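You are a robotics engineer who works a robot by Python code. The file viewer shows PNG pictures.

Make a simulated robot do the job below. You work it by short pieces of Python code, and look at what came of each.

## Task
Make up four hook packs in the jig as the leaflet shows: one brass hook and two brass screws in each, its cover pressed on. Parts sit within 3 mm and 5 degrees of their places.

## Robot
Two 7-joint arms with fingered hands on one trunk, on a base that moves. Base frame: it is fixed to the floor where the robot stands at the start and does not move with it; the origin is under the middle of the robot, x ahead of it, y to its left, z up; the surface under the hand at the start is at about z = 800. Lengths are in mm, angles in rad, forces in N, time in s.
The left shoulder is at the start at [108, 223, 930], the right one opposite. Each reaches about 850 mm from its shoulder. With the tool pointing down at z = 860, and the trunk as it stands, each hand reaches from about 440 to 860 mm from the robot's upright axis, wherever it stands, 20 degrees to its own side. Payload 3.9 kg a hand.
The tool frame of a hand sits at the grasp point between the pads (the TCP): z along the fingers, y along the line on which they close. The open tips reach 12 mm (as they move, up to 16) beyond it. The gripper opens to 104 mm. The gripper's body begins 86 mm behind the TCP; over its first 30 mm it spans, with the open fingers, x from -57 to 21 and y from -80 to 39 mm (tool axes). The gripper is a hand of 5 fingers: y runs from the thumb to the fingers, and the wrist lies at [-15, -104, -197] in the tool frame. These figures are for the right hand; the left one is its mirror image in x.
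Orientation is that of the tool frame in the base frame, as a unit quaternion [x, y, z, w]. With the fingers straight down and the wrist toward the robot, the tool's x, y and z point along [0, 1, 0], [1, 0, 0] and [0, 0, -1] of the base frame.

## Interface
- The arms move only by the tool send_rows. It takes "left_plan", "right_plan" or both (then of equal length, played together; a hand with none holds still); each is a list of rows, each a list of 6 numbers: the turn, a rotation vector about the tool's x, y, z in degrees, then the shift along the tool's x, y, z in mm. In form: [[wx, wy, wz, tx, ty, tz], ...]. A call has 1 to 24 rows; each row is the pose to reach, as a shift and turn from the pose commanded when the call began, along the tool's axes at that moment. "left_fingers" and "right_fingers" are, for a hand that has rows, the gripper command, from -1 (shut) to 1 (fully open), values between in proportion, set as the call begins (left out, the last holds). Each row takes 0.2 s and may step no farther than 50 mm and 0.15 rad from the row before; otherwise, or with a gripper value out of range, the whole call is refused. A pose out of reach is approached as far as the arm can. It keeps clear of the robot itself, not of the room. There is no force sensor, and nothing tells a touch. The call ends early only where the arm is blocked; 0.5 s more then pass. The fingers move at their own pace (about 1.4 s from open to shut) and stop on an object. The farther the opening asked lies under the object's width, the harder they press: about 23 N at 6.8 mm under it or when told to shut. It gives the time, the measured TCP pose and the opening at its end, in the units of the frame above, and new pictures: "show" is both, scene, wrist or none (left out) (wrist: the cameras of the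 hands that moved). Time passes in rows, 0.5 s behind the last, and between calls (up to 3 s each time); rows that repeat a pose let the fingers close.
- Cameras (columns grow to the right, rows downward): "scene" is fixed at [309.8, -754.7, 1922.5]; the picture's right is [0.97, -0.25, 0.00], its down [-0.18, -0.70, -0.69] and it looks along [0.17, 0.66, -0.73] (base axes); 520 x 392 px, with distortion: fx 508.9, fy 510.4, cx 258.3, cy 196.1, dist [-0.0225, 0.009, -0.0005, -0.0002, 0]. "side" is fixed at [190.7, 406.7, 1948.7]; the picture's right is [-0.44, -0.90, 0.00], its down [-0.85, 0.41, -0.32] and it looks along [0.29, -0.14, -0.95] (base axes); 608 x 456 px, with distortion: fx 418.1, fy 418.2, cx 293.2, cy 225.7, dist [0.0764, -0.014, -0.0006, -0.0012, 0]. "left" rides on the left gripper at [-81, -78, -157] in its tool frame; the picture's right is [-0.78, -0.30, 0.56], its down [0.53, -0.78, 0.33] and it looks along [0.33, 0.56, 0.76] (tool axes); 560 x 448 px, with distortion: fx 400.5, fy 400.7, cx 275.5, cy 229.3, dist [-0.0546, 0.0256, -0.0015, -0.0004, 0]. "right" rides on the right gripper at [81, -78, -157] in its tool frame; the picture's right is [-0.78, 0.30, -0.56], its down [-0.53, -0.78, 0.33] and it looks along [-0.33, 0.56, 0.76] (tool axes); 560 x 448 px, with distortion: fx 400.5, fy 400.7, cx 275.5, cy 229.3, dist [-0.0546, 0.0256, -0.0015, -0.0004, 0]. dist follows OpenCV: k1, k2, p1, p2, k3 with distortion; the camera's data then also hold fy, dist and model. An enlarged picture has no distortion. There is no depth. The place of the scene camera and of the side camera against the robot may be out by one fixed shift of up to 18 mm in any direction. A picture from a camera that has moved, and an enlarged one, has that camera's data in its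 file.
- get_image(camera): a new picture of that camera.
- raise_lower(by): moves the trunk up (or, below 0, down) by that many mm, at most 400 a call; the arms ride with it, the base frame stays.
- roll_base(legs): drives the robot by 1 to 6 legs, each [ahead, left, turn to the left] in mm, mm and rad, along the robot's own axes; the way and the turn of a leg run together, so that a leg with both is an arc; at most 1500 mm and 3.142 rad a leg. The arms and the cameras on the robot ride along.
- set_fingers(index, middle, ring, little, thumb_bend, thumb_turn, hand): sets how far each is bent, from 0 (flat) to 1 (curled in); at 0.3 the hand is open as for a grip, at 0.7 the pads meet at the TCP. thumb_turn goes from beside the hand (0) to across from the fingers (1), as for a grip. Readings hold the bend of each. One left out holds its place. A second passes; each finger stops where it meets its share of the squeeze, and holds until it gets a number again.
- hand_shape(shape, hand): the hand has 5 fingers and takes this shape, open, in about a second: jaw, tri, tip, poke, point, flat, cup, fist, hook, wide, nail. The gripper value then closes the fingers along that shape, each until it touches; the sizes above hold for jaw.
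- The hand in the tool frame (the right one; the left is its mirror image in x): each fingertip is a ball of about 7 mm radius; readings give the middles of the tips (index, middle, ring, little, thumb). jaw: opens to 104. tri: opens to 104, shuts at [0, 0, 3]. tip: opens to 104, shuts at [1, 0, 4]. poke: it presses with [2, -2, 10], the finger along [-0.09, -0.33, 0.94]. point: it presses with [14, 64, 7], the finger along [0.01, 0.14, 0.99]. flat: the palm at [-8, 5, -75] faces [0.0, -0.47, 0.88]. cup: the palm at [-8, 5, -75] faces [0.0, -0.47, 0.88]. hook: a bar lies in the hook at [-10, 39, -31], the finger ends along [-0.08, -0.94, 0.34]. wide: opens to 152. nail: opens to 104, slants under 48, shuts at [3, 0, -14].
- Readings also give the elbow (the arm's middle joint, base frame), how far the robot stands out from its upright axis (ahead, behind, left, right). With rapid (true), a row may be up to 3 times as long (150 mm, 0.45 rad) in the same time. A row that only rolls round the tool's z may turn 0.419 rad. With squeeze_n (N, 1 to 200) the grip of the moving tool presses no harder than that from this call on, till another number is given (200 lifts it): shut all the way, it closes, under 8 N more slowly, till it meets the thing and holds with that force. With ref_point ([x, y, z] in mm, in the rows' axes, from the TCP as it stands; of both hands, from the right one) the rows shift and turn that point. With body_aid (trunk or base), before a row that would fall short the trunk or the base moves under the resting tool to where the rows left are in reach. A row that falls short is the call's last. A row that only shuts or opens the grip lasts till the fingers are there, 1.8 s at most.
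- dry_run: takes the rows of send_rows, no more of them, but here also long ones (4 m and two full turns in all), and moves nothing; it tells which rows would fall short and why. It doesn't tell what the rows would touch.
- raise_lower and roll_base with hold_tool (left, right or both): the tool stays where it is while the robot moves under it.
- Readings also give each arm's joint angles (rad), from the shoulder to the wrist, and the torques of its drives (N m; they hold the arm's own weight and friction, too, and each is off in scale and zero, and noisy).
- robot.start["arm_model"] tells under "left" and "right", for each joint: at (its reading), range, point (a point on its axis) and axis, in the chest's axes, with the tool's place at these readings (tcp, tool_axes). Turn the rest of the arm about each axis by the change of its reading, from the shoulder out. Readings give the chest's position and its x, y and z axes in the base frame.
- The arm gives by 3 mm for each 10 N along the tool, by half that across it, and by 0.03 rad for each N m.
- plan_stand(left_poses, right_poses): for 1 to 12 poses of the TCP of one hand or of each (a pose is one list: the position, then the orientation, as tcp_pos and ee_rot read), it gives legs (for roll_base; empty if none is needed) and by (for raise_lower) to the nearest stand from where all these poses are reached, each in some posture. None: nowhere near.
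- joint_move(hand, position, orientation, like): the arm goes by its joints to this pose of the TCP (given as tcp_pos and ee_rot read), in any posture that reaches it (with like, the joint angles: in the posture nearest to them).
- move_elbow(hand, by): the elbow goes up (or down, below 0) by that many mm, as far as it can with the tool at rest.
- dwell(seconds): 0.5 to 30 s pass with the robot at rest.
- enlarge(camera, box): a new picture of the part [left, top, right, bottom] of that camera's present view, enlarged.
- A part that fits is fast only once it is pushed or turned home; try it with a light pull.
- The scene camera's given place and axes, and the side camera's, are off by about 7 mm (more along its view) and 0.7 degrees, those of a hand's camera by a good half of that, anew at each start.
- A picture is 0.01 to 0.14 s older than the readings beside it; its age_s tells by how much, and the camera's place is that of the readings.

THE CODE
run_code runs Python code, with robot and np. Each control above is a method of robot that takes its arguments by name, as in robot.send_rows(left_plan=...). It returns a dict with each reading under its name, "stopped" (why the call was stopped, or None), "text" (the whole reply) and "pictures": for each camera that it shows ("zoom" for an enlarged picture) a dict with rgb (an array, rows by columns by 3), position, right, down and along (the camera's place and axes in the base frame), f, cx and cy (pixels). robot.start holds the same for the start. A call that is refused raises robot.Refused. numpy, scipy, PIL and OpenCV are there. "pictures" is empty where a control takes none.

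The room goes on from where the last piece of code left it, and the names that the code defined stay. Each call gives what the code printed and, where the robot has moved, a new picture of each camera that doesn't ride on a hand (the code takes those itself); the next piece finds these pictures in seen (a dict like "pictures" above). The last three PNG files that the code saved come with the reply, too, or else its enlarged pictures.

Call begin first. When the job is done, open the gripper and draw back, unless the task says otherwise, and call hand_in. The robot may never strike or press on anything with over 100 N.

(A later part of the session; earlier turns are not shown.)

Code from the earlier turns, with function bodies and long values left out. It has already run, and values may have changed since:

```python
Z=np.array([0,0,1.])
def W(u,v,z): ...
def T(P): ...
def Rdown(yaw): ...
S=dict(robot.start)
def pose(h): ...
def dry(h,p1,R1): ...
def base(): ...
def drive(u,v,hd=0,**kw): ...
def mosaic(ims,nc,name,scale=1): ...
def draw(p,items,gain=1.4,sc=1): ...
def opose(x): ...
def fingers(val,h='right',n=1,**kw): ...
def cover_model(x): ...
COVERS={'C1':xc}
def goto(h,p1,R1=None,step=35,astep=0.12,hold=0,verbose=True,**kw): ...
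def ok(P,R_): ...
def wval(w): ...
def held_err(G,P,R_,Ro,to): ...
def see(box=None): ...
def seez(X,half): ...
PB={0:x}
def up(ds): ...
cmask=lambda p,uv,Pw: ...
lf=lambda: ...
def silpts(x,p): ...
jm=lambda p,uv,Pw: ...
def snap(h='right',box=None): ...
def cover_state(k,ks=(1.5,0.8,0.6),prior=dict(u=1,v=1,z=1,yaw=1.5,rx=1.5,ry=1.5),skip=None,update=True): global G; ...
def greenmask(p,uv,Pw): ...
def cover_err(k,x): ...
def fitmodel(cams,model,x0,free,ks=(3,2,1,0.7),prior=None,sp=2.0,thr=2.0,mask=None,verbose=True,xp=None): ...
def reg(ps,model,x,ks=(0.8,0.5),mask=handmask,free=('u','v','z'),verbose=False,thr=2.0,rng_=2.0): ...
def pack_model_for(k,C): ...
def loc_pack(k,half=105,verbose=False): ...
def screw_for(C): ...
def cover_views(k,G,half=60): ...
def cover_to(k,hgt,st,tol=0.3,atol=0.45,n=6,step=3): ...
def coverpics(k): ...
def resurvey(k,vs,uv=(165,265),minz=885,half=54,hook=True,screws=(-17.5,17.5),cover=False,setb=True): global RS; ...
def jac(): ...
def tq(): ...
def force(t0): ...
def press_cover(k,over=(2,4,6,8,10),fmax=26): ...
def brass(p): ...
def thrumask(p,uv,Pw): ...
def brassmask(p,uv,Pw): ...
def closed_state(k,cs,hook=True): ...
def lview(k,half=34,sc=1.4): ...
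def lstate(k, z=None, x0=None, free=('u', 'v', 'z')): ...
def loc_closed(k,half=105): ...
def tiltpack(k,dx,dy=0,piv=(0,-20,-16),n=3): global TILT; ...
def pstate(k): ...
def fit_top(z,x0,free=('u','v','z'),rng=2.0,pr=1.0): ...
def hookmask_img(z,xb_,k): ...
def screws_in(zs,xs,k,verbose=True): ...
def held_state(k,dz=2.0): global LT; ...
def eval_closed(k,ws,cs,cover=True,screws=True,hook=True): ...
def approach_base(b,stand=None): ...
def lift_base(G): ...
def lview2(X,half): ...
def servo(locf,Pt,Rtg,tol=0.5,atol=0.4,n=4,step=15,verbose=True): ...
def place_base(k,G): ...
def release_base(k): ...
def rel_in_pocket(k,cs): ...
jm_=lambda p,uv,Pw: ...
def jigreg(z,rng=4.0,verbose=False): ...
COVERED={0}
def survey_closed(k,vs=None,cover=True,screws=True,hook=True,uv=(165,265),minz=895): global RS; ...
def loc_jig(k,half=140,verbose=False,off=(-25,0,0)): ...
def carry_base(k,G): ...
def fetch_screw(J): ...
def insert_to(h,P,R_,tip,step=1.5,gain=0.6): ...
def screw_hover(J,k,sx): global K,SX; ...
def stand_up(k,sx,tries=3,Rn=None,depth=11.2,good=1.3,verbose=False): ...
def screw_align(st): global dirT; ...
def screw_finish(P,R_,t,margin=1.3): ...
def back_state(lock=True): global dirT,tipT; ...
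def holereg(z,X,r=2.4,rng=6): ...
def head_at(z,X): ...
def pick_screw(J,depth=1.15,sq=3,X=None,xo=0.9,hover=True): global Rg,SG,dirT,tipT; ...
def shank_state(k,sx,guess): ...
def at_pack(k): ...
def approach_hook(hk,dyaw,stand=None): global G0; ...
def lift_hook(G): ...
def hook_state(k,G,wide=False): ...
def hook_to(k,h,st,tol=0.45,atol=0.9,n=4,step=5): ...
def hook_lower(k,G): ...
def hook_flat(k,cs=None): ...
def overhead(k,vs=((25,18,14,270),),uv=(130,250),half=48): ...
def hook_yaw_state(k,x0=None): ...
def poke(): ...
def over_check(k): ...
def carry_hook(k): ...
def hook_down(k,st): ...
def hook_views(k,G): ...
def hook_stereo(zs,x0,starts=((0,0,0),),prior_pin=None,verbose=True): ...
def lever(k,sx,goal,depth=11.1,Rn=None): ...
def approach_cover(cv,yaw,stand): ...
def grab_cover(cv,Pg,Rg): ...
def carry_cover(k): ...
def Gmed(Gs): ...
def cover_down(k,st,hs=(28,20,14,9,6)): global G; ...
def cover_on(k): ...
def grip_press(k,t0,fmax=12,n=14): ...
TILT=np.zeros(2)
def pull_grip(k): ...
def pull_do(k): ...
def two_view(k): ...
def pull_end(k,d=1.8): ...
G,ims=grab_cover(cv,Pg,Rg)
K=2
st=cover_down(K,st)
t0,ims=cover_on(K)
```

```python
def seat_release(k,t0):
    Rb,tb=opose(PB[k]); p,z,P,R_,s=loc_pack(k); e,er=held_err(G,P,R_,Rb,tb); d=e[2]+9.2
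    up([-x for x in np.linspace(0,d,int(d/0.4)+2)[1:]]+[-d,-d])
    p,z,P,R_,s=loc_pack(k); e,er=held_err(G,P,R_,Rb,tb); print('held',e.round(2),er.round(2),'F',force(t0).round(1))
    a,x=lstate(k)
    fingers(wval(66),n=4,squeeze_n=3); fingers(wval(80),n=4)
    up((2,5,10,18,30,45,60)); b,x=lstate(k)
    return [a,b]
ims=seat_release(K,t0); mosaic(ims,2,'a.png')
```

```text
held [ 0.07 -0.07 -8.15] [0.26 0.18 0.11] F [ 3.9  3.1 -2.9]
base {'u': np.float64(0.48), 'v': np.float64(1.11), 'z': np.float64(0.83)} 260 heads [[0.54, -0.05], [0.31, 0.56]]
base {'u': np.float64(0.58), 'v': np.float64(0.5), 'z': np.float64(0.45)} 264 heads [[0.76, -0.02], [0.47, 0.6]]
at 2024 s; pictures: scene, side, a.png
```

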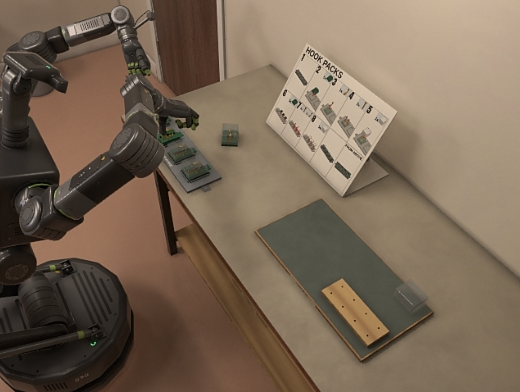

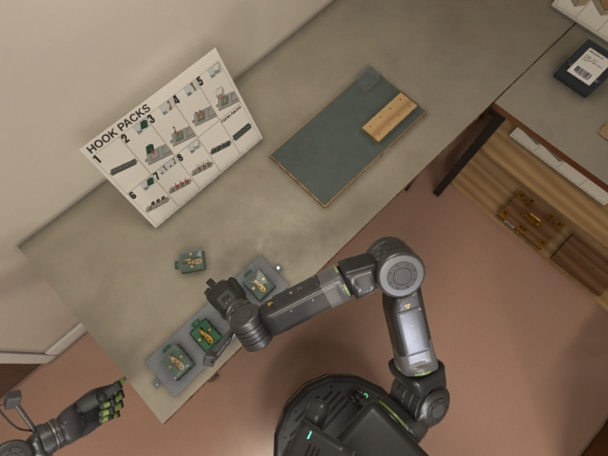

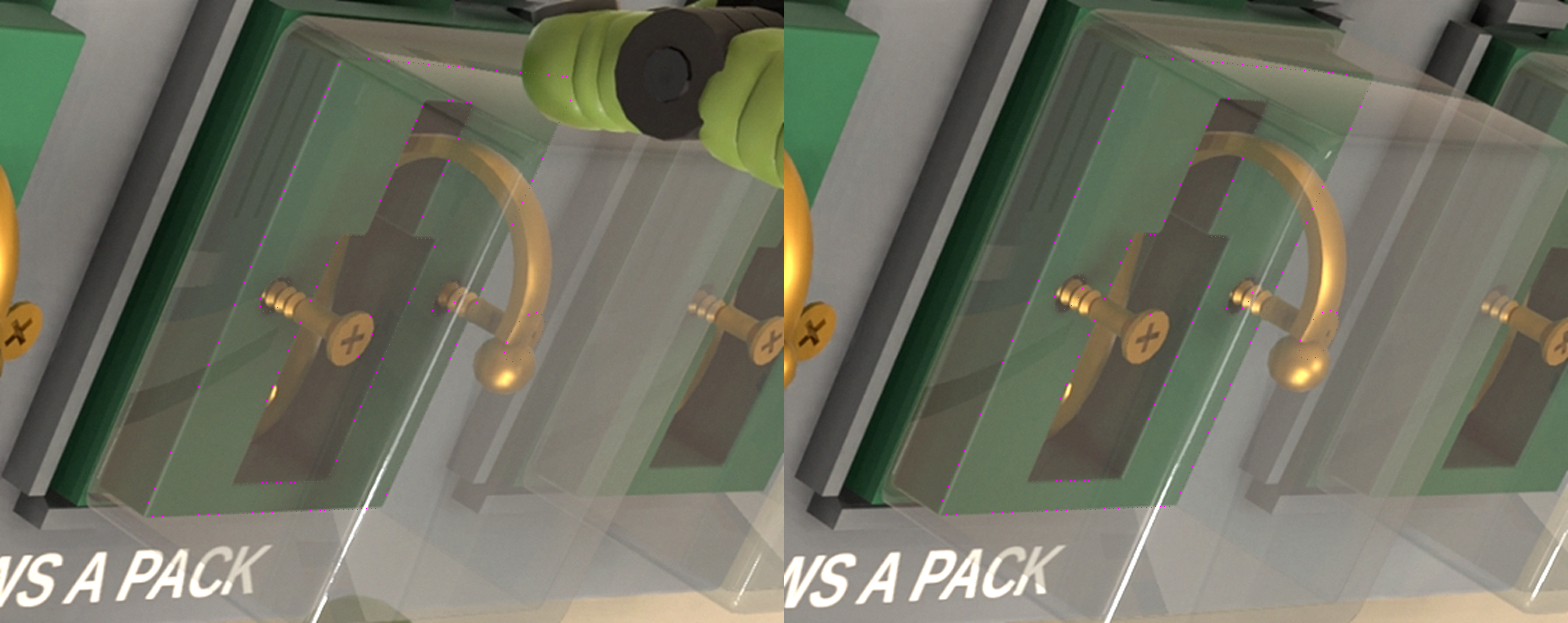

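```python
COVERED.add(2)
ims,t0,done=press_cover(K,over=(2,4,6,8,10,12,14,16),fmax=25)
up(list(np.arange(2,done+1,2.5))+[done+5,done+15,done+30,done+50])
PBold={k:dict(PB[k]) for k in PB}
r=survey_closed(K)
mosaic(ims+list(r)[:3],3,'a.png')
```

```text
shift [-0.45  -0.804 -0.971] tip [1.9, 1.6, 4.0]
ball rel top [0.626 0.3   3.05 ]
2 [515.562 341.497 865.3  ] F [-2.  -2.2  4. ] tip [2.4, 0.2, 2.6]
4 [516.227 341.28  866.1  ] F [ 0.1 -2.8  5.4] tip [2.8, -1.4, 2.0]
6 [516.068 341.437 866.2  ] F [-2.2 -2.8  9.3] tip [1.9, -1.3, 3.0]
8 [516.066 341.754 866.5  ] F [ 0.5 -2.4 12.5] tip [1.9, -1.3, 3.0]
10 [516.287 341.787 866.6  ] F [ 1.1 -0.  15.3] tip [1.4, 0.0, 2.7]
12 [516.001 341.88  866.5  ] F [ 0.8 -1.  17.9] tip [1.4, 0.0, 2.7]
14 [516.603 341.789 865.5  ] F [-1.1 -0.5 22.4] tip [2.2, -0.8, 2.9]
16 [515.897 343.175 865.5  ] F [ 0.5 -2.7 25.6] tip [2.0, 0.3, 1.8]
base in pocket [-0.1   0.68 -0.  ] yaw -0.01 tilt 0.08 -0.07 [238, 309, 194]
hook off [-0.06 -0.79 -0.14] [ 0.4 -0.2 -0.4]
  screw -17.5 head [ 0.33  0.04 12.25] lean [-0.2 -0.2] = 0.3 tip [0.42 0.13] heads [[0.4, 0.1], [0.3, 0.4], [0.2, 0.0]]
  screw 17.5 head [ 0.09  0.38 12.22] lean [-0.2  0.2] = 0.3 tip [0.16 0.3 ] heads [[0.2, 0.4], [0.1, 0.7], [-0.0, 0.4]]
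cover (array([ 0.111, -0.351, -7.528]), array([-0.424, -0.284, -0.004])) (42, 0.06054782037200243, 2)
at 2058 s; pictures: scene, side, a.png
```

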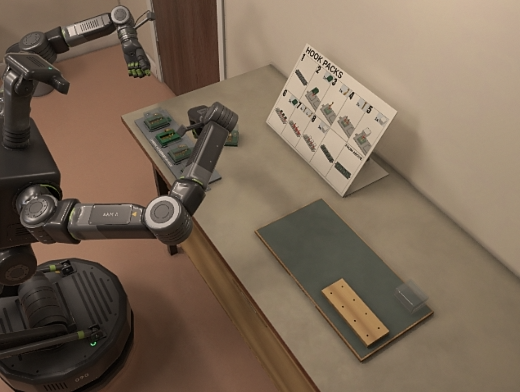

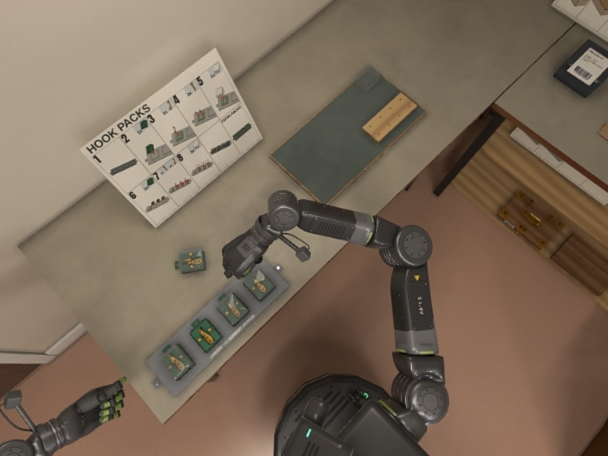

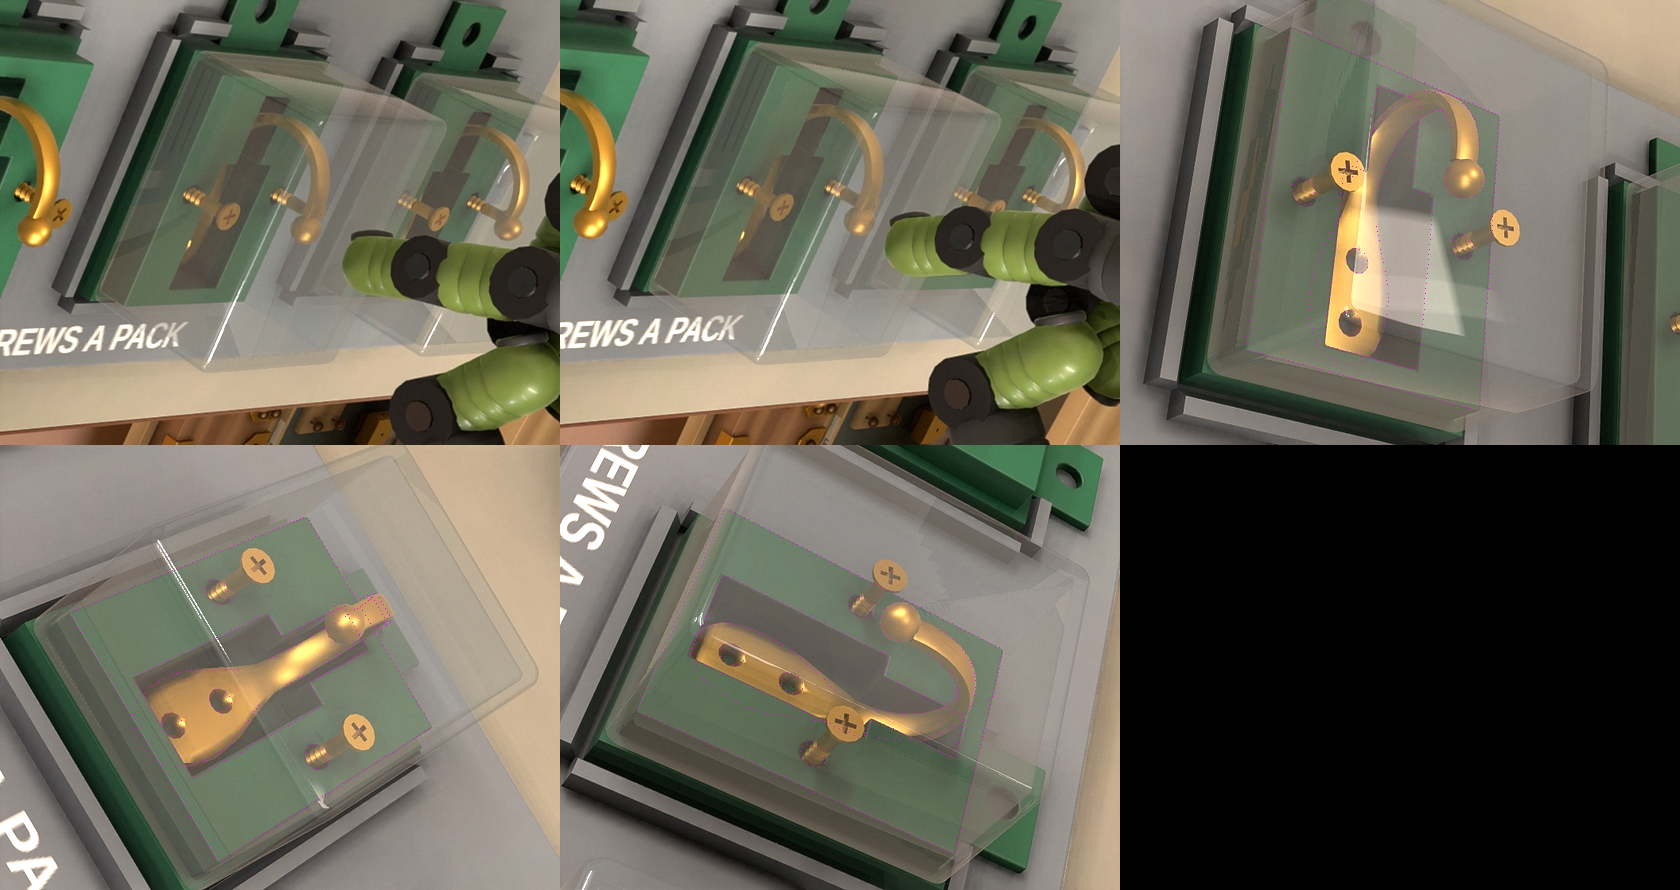

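```python
a=pull_grip(K)
fingers(wval(61.5),n=6,squeeze_n=3); fingers(wval(61.5),n=3,squeeze_n=10); print(S['right_gripper_width'])
TILT[:]=0
r0=held_state(K,0.0); a,_=lstate(K); z0=T(pose('right')[0])[2]
up((0.4,0.8,1.2,1.6,1.6,1.6)); print('tcp up',T(pose('right')[0])[2]-z0)
r1=held_state(K,1.0); b,_=lstate(K)
mosaic([a,b],2,'a.png')
```

```text
shift [ 0.231 -0.056  0.197]
servo it 2 err [ 0.1   -0.341  0.542] [ 0.161  0.111 -0.292] shift [ 0.129 -0.902 -0.243]
err [0.342 0.098 0.542]
base {'u': np.float64(1.38), 'v': np.float64(2.86), 'z': np.float64(1.31)} 269 heads [[0.7, 0.08], [0.36, 0.33]]
62.2
tilt [0. 0.] L [np.float64(1.25), np.float64(2.64), np.float64(1.22), -0.07, -0.15, 271] R [np.float64(-0.39), np.float64(1.03), np.float64(0.6), 208]
  screw -17.5 head [ 0.31  0.21 12.3 ] lean [-0.4 -0.6] = 0.7 tip [0.46 0.44] heads [[0.4, 0.3], [0.8, 0.1]]
  screw 17.5 head [ 0.07  0.59 12.1 ] lean [0.4 0.2] = 0.5 tip [-0.09  0.48] heads [[0.1, 0.6]]
base {'u': np.float64(1.5), 'v': np.float64(3.38), 'z': np.float64(1.69)} 269 heads [[0.7, 0.1], [0.38, 0.39]]
tcp up 0.39999999999997726
tilt [0. 0.] L [np.float64(1.21), np.float64(2.84), np.float64(2.23), -0.26, -0.35, 262] R [np.float64(-0.15), np.float64(1.25), np.float64(1.81), 215]
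  screw -17.5 head [ 0.32  0.17 12.25] lean [-0.5 -0.6] = 0.8 tip [0.52 0.42] heads [[0.4, 0.3], [0.8, 0.1]]
  screw 17.5 head [ 0.11  0.57 12.1 ] lean [ 0.5 -0. ] = 0.5 tip [-0.09  0.59] heads [[0.1, 0.6]]
base {'u': np.float64(1.54), 'v': np.float64(3.97), 'z': np.float64(2.96)} 264 heads [[0.53, 0.19], [0.31, 0.68]]
at 2073 s; pictures: scene, side, a.png
```

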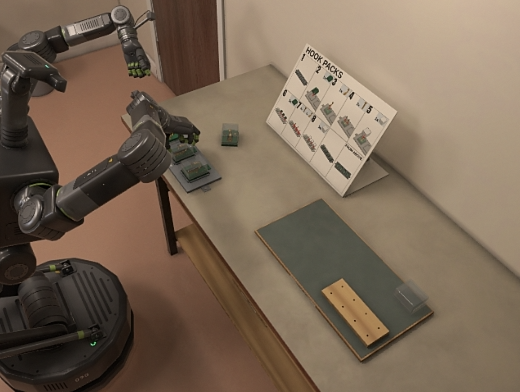

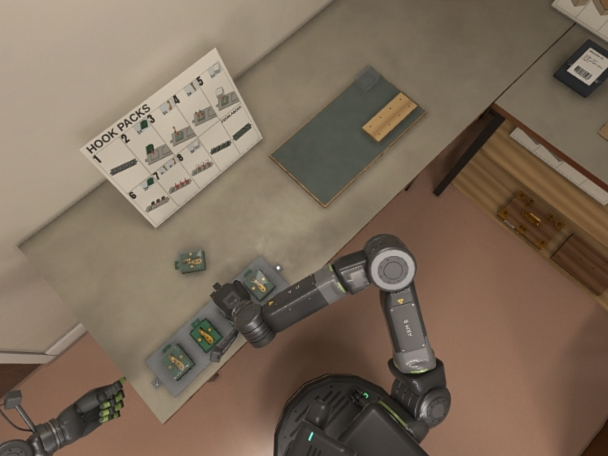

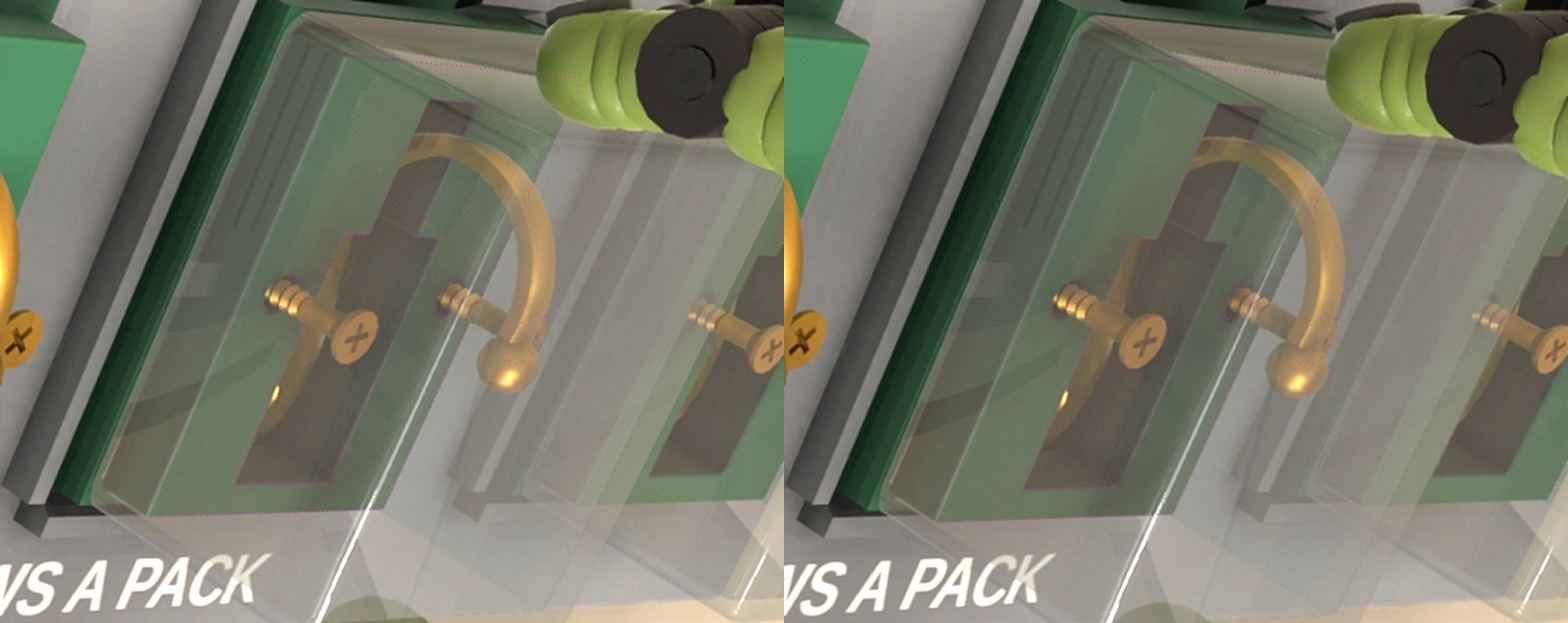

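```python
r=pull_end(K,1.9); mosaic(r[:3],3,'a.png'); print(PB[K])
```

```text
tilt [0. 0.] L [np.float64(1.2), np.float64(2.86), np.float64(1.22), -0.09, -0.02, 264] R [np.float64(-0.77), np.float64(0.38), np.float64(0.63), 209]
  screw -17.5 head [ 0.33  0.25 12.32] lean [-0.2 -0.5] = 0.5 tip [0.43 0.44] heads [[0.4, 0.4], [0.8, 0.1]]
  screw 17.5 head [ 0.08  0.61 12.1 ] lean [0.4 0.2] = 0.5 tip [-0.1   0.52] heads [[0.1, 0.6]]
base in pocket [0.11 0.69 0.01] yaw -0.11 tilt 0.10 -0.06 [232, 315, 197]
hook off [-0.07 -0.7  -0.12] [ 0.6 -0.3 -0.4]
  screw -17.5 head [ 0.35  0.06 12.26] lean [-0.1 -0.2] = 0.2 tip [0.39 0.14] heads [[0.4, 0.2], [0.4, 0.4], [0.2, 0.0]]
  screw 17.5 head [ 0.09  0.38 12.23] lean [-0.2  0.1] = 0.3 tip [0.18 0.32] heads [[0.2, 0.5], [0.2, 0.7], [-0.1, 0.4]]
cover (array([-0.063, -0.175, -7.631]), array([-0.259,  0.097,  0.197])) (46, 0.06690957207908306, 0)
{'u': np.float64(515.6659826716985), 'v': np.float64(343.6846680950354), 'z': np.float64(825.9944310886116), 'yaw': 0.2660922851530961}
at 2086 s; pictures: scene, side, a.png
```

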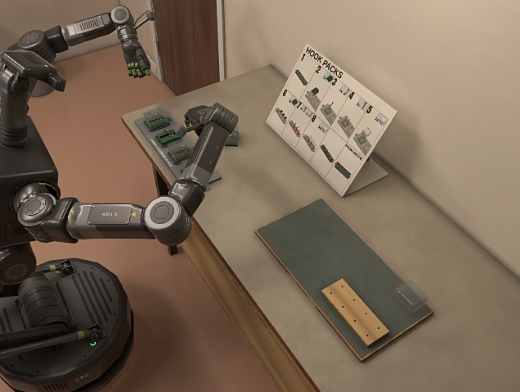

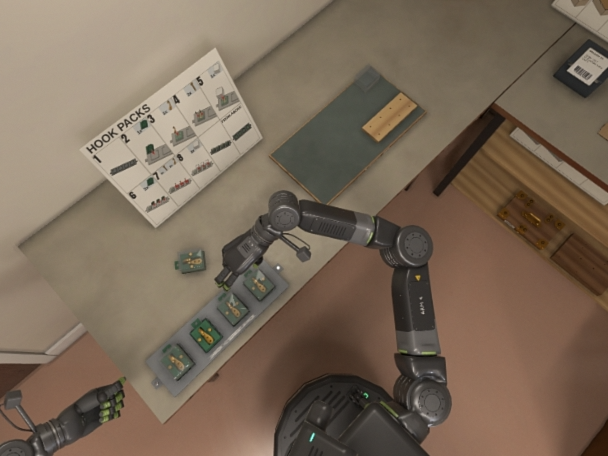

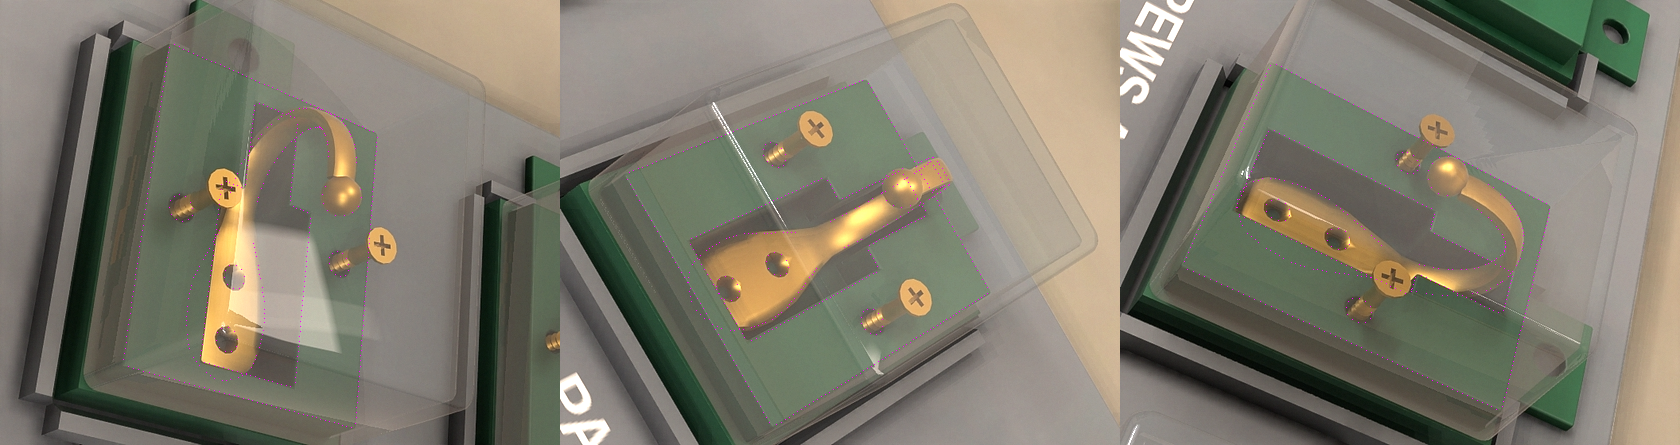

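```python
cv=COVERS['C4']
Pg,Rg,ims=approach_cover(cv,cv['yaw'],(50,-390))
mosaic(ims,2,'a.png')
```

```text
base [  48.933 -388.853    0.163]
Traceback (most recent call last):
  File "code245", line 2, in <module>
    Pg,Rg,ims=approach_cover(cv,cv['yaw'],(50,-390))
              ~~~~~~~~~~~~~~^^^^^^^^^^^^^^^^^^^^^^^^
  File "code220", line 8, in approach_cover
    Rc,tc=opose(cv); Rg=Rdown(yaw); Pg=tc+Z*32.2; assert ok(Pg,Rg)
                                                         ~~^^^^^^^
AssertionError
at 2096 s; pictures: scene, side
```

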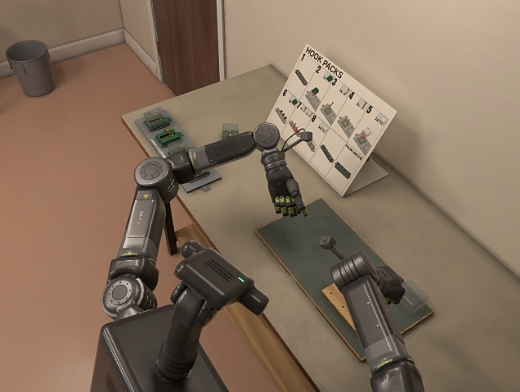

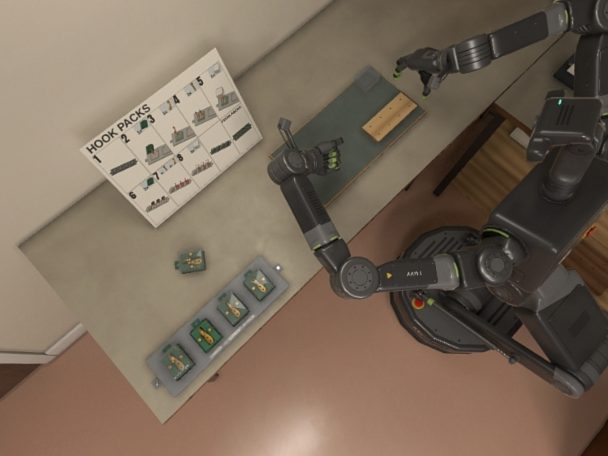

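```python
Rc,tc=opose(cv); Rg=Rdown(cv['yaw']); Pg=tc+Z*32.2
print(dry('right',Pg,Rg))
for du,dv in [(10,0),(20,0),(30,0),(40,0),(60,0),(0,40),(0,80),(20,60),(20,120)]:
    print(du,dv,[ok(Pg-W(du,dv,0)+Z*h,Rg) for h in (0,55,95)])
print({k:v for k,v in S.items() if 'stand' in k or 'ahead' in k or 'out' in k}); print(list(S.keys()))
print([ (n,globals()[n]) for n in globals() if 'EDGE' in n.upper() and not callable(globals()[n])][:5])
```

```text
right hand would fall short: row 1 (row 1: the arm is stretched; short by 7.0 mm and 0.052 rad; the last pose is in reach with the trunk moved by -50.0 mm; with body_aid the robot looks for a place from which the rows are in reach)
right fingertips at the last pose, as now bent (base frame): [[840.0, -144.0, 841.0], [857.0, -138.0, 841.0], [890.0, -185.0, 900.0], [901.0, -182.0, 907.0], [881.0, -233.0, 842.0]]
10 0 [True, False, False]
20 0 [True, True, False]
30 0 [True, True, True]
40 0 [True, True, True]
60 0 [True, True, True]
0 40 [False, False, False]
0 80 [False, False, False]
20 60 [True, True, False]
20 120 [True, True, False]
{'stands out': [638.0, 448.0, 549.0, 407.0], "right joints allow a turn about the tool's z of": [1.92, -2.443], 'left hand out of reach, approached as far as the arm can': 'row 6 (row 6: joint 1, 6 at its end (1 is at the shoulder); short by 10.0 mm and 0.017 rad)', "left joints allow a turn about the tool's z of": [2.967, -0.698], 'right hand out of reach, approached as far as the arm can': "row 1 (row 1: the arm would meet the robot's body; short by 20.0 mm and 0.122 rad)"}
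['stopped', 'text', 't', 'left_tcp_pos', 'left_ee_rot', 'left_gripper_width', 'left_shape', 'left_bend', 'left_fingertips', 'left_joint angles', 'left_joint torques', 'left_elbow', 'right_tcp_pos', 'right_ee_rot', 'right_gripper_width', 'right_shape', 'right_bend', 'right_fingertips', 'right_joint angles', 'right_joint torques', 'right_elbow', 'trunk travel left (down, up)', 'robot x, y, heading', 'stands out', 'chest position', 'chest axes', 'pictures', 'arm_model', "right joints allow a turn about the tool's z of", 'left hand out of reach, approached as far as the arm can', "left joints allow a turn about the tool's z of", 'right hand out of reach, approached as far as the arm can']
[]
at 2096 s; pictures: scene, side
```

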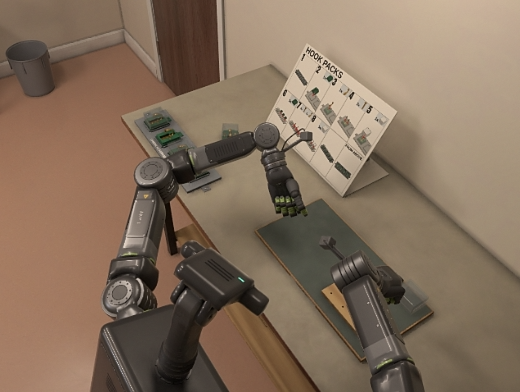

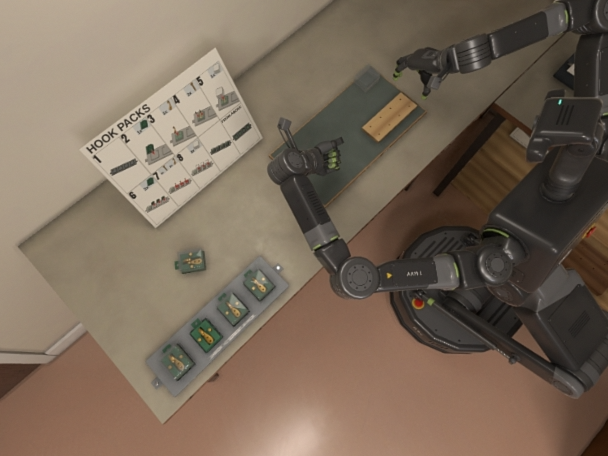

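```python
def back(pic,u,v,z):
    d=np.array(pic['along'])+np.array(pic['right'])*(u-pic['cx'])/pic['f']+np.array(pic['down'])*(v-pic['cy'])/pic['f']; o=np.array(pic['position'])
    return T(o+d*(z-o[2])/d[2])
e1=robot.enlarge(camera='side',box=[340,90,580,370])['pictures']['zoom']
e2=robot.enlarge(camera='scene',box=[120,200,380,392])['pictures']['zoom']
print('table edge',back(seen['side'],300,285,800),back(seen['side'],470,137,800),back(seen['scene'],200,235,800),back(seen['scene'],300,365,800))
mosaic([e1,e2],2,'a.png'); print(e1['rgb'].shape)
```

```text
table edge [448.265 165.531 800.   ] [ 413.253 -541.557  800.   ] [410.039  41.455 800.   ] [ 423.663 -423.8    800.   ]
(454, 608, 3)
at 2096 s; pictures: a.png
```

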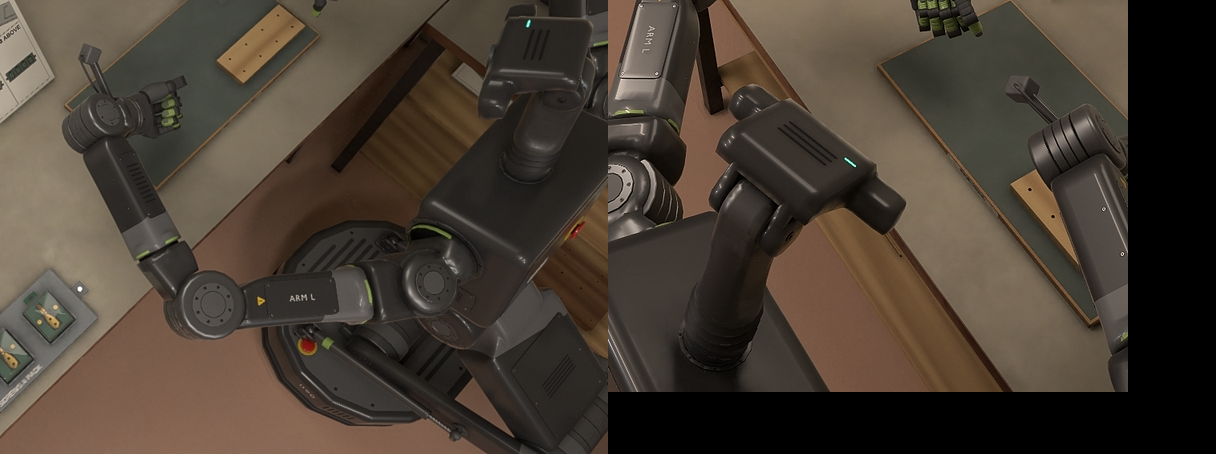

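```python
for z in (50,150,250,300):
    print(z,[back(e1,u,v,z).round(0).tolist() for u,v in [(275,272),(300,243),(340,223),(263,330),(290,385),(370,425)]])
print('leg',back(e1,335,168,0),back(e1,440,45,750))
print(robot.start['stands out'] if 'stands out' in robot.start else None, S['chest position'], T(np.array(S['chest position'])), T(np.array(S['left_tcp_pos'])), T(np.array(S['left_elbow'])))
```

```text
50 [[318.0, -359.0, 50.0], [325.0, -476.0, 50.0], [284.0, -606.0, 50.0], [231.0, -210.0, 50.0], [80.0, -152.0, 50.0], [-136.0, -226.0, 50.0]]
150 [[317.0, -323.0, 150.0], [324.0, -434.0, 150.0], [285.0, -557.0, 150.0], [235.0, -182.0, 150.0], [92.0, -126.0, 150.0], [-113.0, -197.0, 150.0]]
250 [[316.0, -287.0, 250.0], [323.0, -391.0, 250.0], [286.0, -508.0, 250.0], [239.0, -154.0, 250.0], [104.0, -101.0, 250.0], [-89.0, -168.0, 250.0]]
300 [[316.0, -269.0, 300.0], [322.0, -370.0, 300.0], [287.0, -483.0, 300.0], [241.0, -140.0, 300.0], [110.0, -89.0, 300.0], [-78.0, -153.0, 300.0]]
leg [ 408.703 -758.134    0.   ] [ 396.034 -700.886  750.   ]
[671.0, 451.0, 527.0, 399.0] [226.7, -333.4, 960.7] [ 112.578 -387.136  960.7  ] [ 596.056 -164.124  960.4  ] [ 337.004   97.113 1000.6  ]
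at 2096 s; pictures: none, as the robot has not moved
```

```python
Pg,Rg,ims=approach_cover(cv,cv['yaw'],(94,-389))
print(S['stopped'])
mosaic(ims,2,'a.png')
```

```text
base [  91.801 -391.215    0.392]
fit n 65 inl 58 med 0.026 {'u': 763.6, 'v': -443.23, 'yaw': 90.52}
shift [-0.319  0.443  0.   ]
None
at 2106 s; pictures: scene, side, a.png
```

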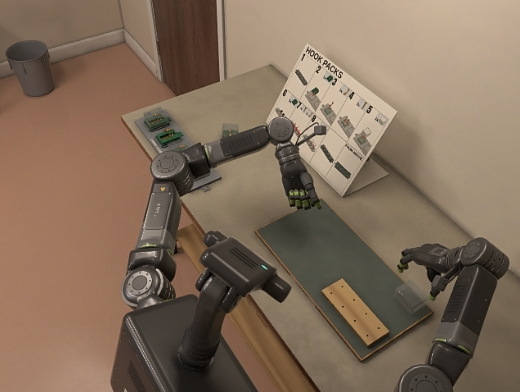

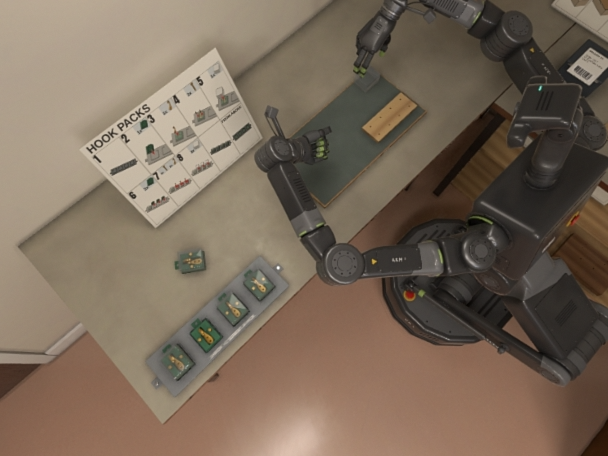

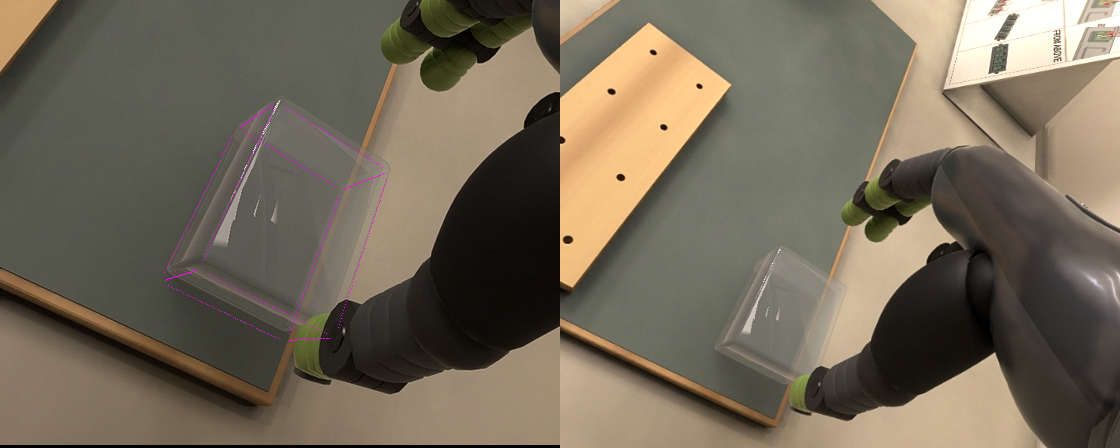

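```python
p,z=seez(tc+Z*20,130); best=[]
for dv in (-1,1,2.5,4,5.5):
    for du in (-1.5,0):
        x=fitmodel([z],cover_model,dict(cv,v=cv['v']+dv,u=cv['u']+du),['u','v','yaw'],ks=(1.2,0.7),mask=cmask,thr=1.0,verbose=True); best.append(x)
x=max(best,key=lambda x:x['_n']); print(x)
mosaic([draw(z,[cover_model(x)],sc=1.4),draw(z,[],sc=1.4)],2,'a.png')
```

```text
fit n 61 inl 56 med 0.140 {'u': 762.62, 'v': -443.07, 'yaw': 91.28}
fit n 58 inl 52 med 0.013 {'u': 763.62, 'v': -443.23, 'yaw': 90.49}
fit n 60 inl 51 med 0.125 {'u': 762.61, 'v': -443.02, 'yaw': 91.51}
fit n 66 inl 65 med 0.042 {'u': 763.57, 'v': -439.96, 'yaw': 90.78}
fit n 65 inl 59 med 0.105 {'u': 762.93, 'v': -440.13, 'yaw': 89.88}
fit n 66 inl 65 med 0.045 {'u': 763.58, 'v': -439.95, 'yaw': 90.82}
fit n 65 inl 58 med 0.102 {'u': 762.93, 'v': -440.13, 'yaw': 89.89}
fit n 65 inl 65 med 0.049 {'u': 763.58, 'v': -439.95, 'yaw': 90.83}
fit n 32 inl 29 med 0.035 {'u': 762.74, 'v': -437.33, 'yaw': 90.36}
fit n 30 inl 30 med 0.014 {'u': 768.31, 'v': -851.55, 'yaw': 90.65}
{'u': 763.5734373456798, 'v': -439.9628373216957, 'z': 812, 'yaw': 90.77956547766956, '_n': 65}
at 2106 s; pictures: a.png
```

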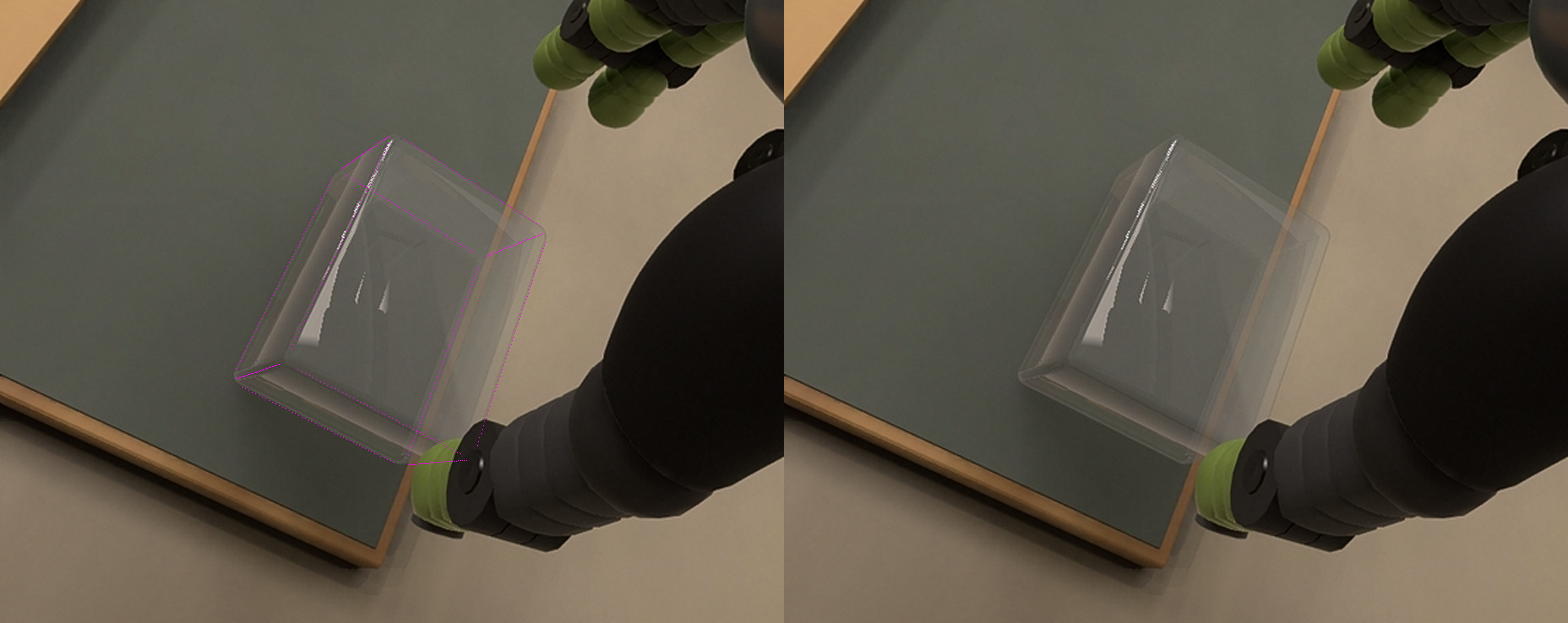

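```python
cv=dict(u=763.57,v=-439.96,z=812,yaw=90.8); COVERS['C4']=cv
Rc,tc=opose(cv); Rg=Rdown(cv['yaw']); Pg=tc+Z*32.2
G,ims=grab_cover(cv,Pg,Rg)
mosaic(ims+[draw(see(),[])],3,'a.png')
```

```text
err [-0.442  0.162 -0.425]
62.9 [[9.2, 38.4, 4.3], [-9.1, 37.8, 3.3], [-25.0, -4.9, -61.5], [-36.4, -6.8, -68.2], [1.2, -38.7, 3.0]]
at 2115 s; pictures: scene, side, a.png
```

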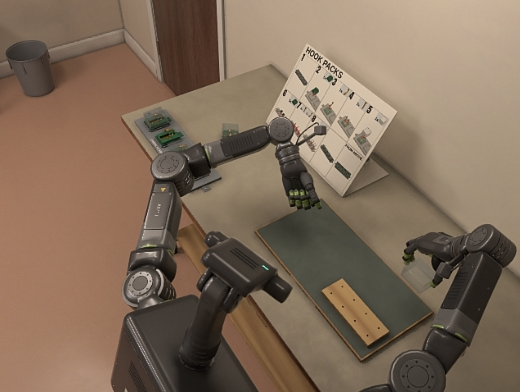

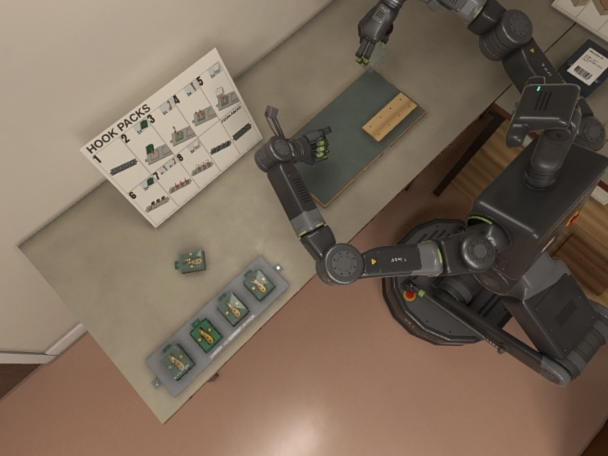

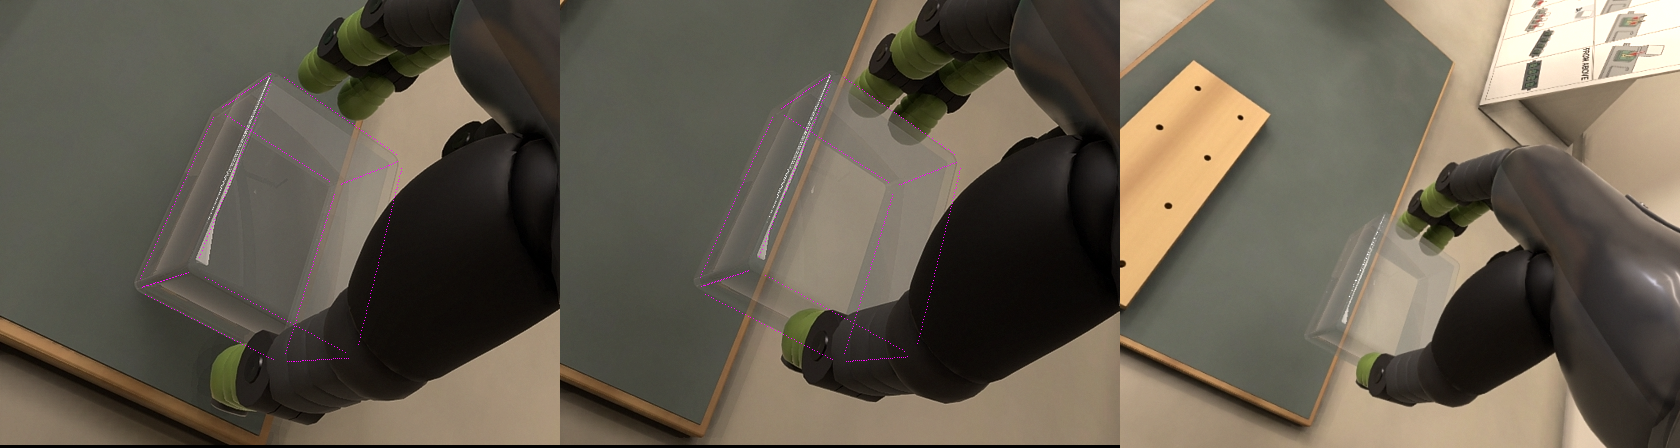

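```python
b_=base(); goto('right',W(b_[0]+555,b_[1]-50,945),Rdown(0),step=20,astep=0.08,verbose=False)
drive(20,-385)
K=1; st=carry_cover(K); mosaic(st[3],2,'a.png')
```

```text
base [  21.414 -379.701    0.105]
base [-42.372 466.001   0.449]
cover vs base [ 0.156  0.547 34.537] [ 0.173  0.355 -0.995] | dG [ 1.012 -0.148  0.267] [-0.216  0.29   0.725] q [21.    0.11  0.  ]
cover vs base [ 0.093  0.543 34.537] [ 0.189  0.504 -1.037] | dG [0.053 0.006 0.05 ] [-0.017  0.149  0.042] q [22.    0.11  1.  ]
at 2130 s; pictures: scene, side, a.png
```

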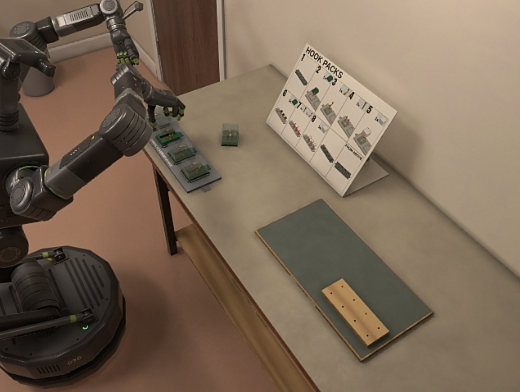

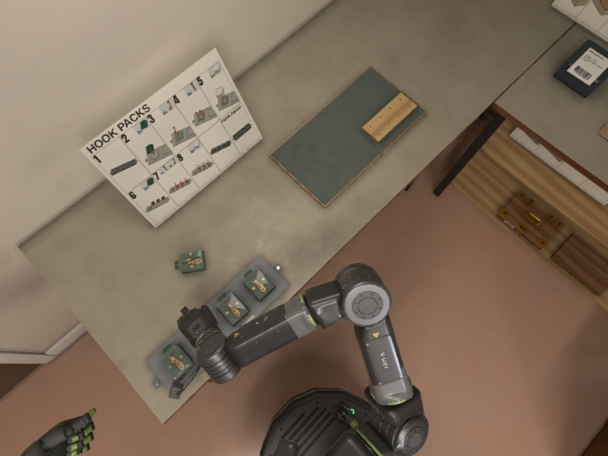

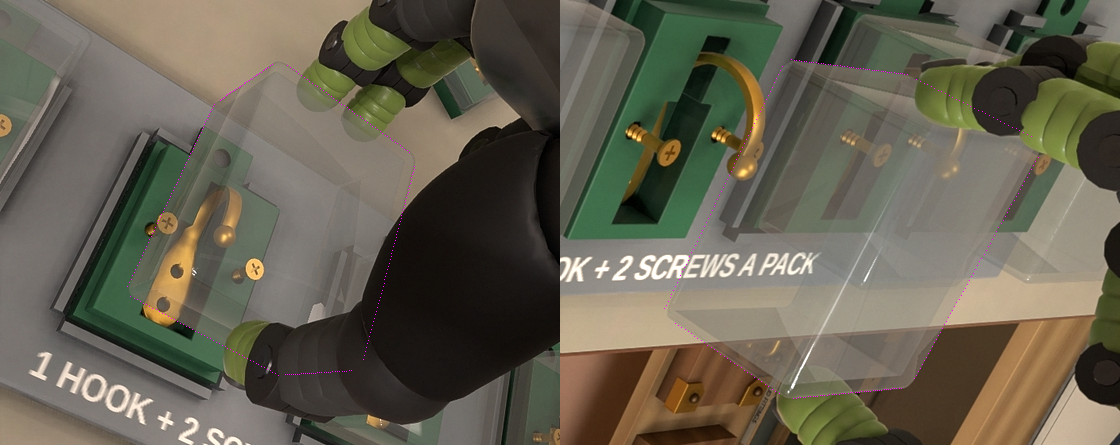

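```python
st=cover_down(K,st); mosaic(st[3],2,'a.png')
```

```text
cover vs base [ 0.69   0.452 28.106] [-0.325 -1.192  1.335] | dG [-0.938 -0.103 -0.56 ] [ 0.189 -1.266 -1.193] q [23.    0.04  0.  ]
cover vs base [ 0.276 -0.666 20.394] [ 0.059 -0.46  -0.058] | dG [-0.197  0.026 -0.005] [-0.091 -0.246  0.169] q [22.    0.07  0.  ]
cover vs base [ 0.854  0.67  14.072] [-0.19   0.069 -0.054] | dG [ 0.002 -0.028  0.138] [0.424 0.193 0.083] q [23.    0.07  0.  ]
cover vs base [-0.309 -0.094  8.998] [ 0.062 -0.142 -0.123] | dG [ 0.009  0.15  -0.2  ] [0.164 0.03  0.115] q [23.    0.07  1.  ]
cover vs base [ 0.178 -0.6    6.235] [-0.665  0.387 -0.13 ] | dG [ 0.07  -0.087 -0.022] [0.118 0.089 0.036] q [23.    0.05  1.  ]
  G [ 1.06  0.36 32.32] [0. 0. 0.]
  G [ 0.13  0.26 31.76] [ 0.19 -1.27 -1.19]
  G [ 0.4   0.33 32.03] [ 0.01 -0.88 -0.43]
  G [ 0.4   0.3  32.17] [ 0.43 -0.69 -0.35]
  G [ 0.41  0.45 31.83] [ 0.36 -0.85 -0.32]
  G [ 0.47  0.25 32.01] [ 0.48 -0.76 -0.31]
at 2135 s; pictures: scene, side, a.png
```

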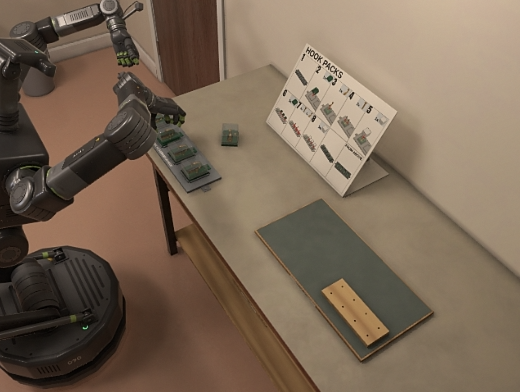

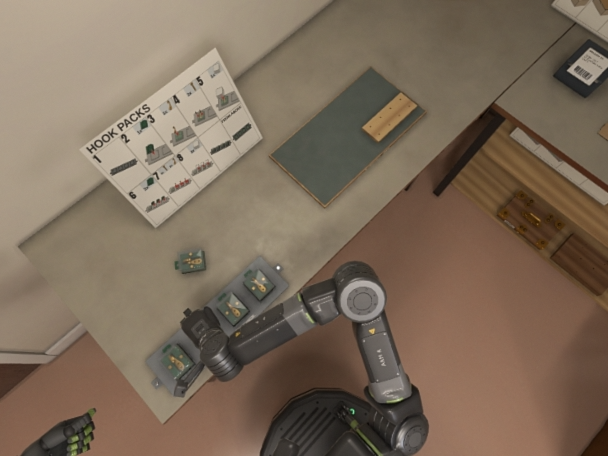

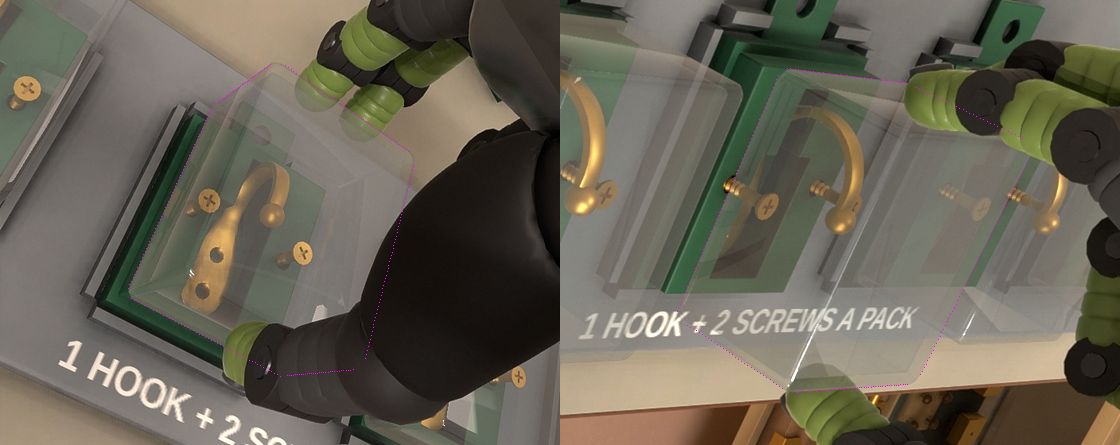

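```python
t0,ims=cover_on(K); mosaic(ims,2,'a.png')
```

```text
servo it 1 err [-0.255  0.164  0.161] [ 0.335 -0.052 -0.114] shift [-0.329 -0.505  0.491]
held [-0.35 -0.22  1.97] [ 0.05  0.33 -0.11]
held [-0.47  0.14 -1.27] [-0.04  0.29 -0.13] F [ 2.5  1.7 -1.7] [8.1, 38.3, 4.3] [2.7, -40.2, 3.1]
held [-0.3  -0.3  -3.83] [ 0.03  0.28 -0.14] F [ 3.1  3.1 -2.6] [8.1, 38.3, 4.3] [1.2, -39.0, 2.6]
held [-0.83 -0.33 -5.03] [-0.05  0.29 -0.09] F [ 2.8  2.3 -2.7] [8.1, 38.3, 4.3] [1.2, -39.0, 2.6]
at 2141 s; pictures: scene, side, a.png
```

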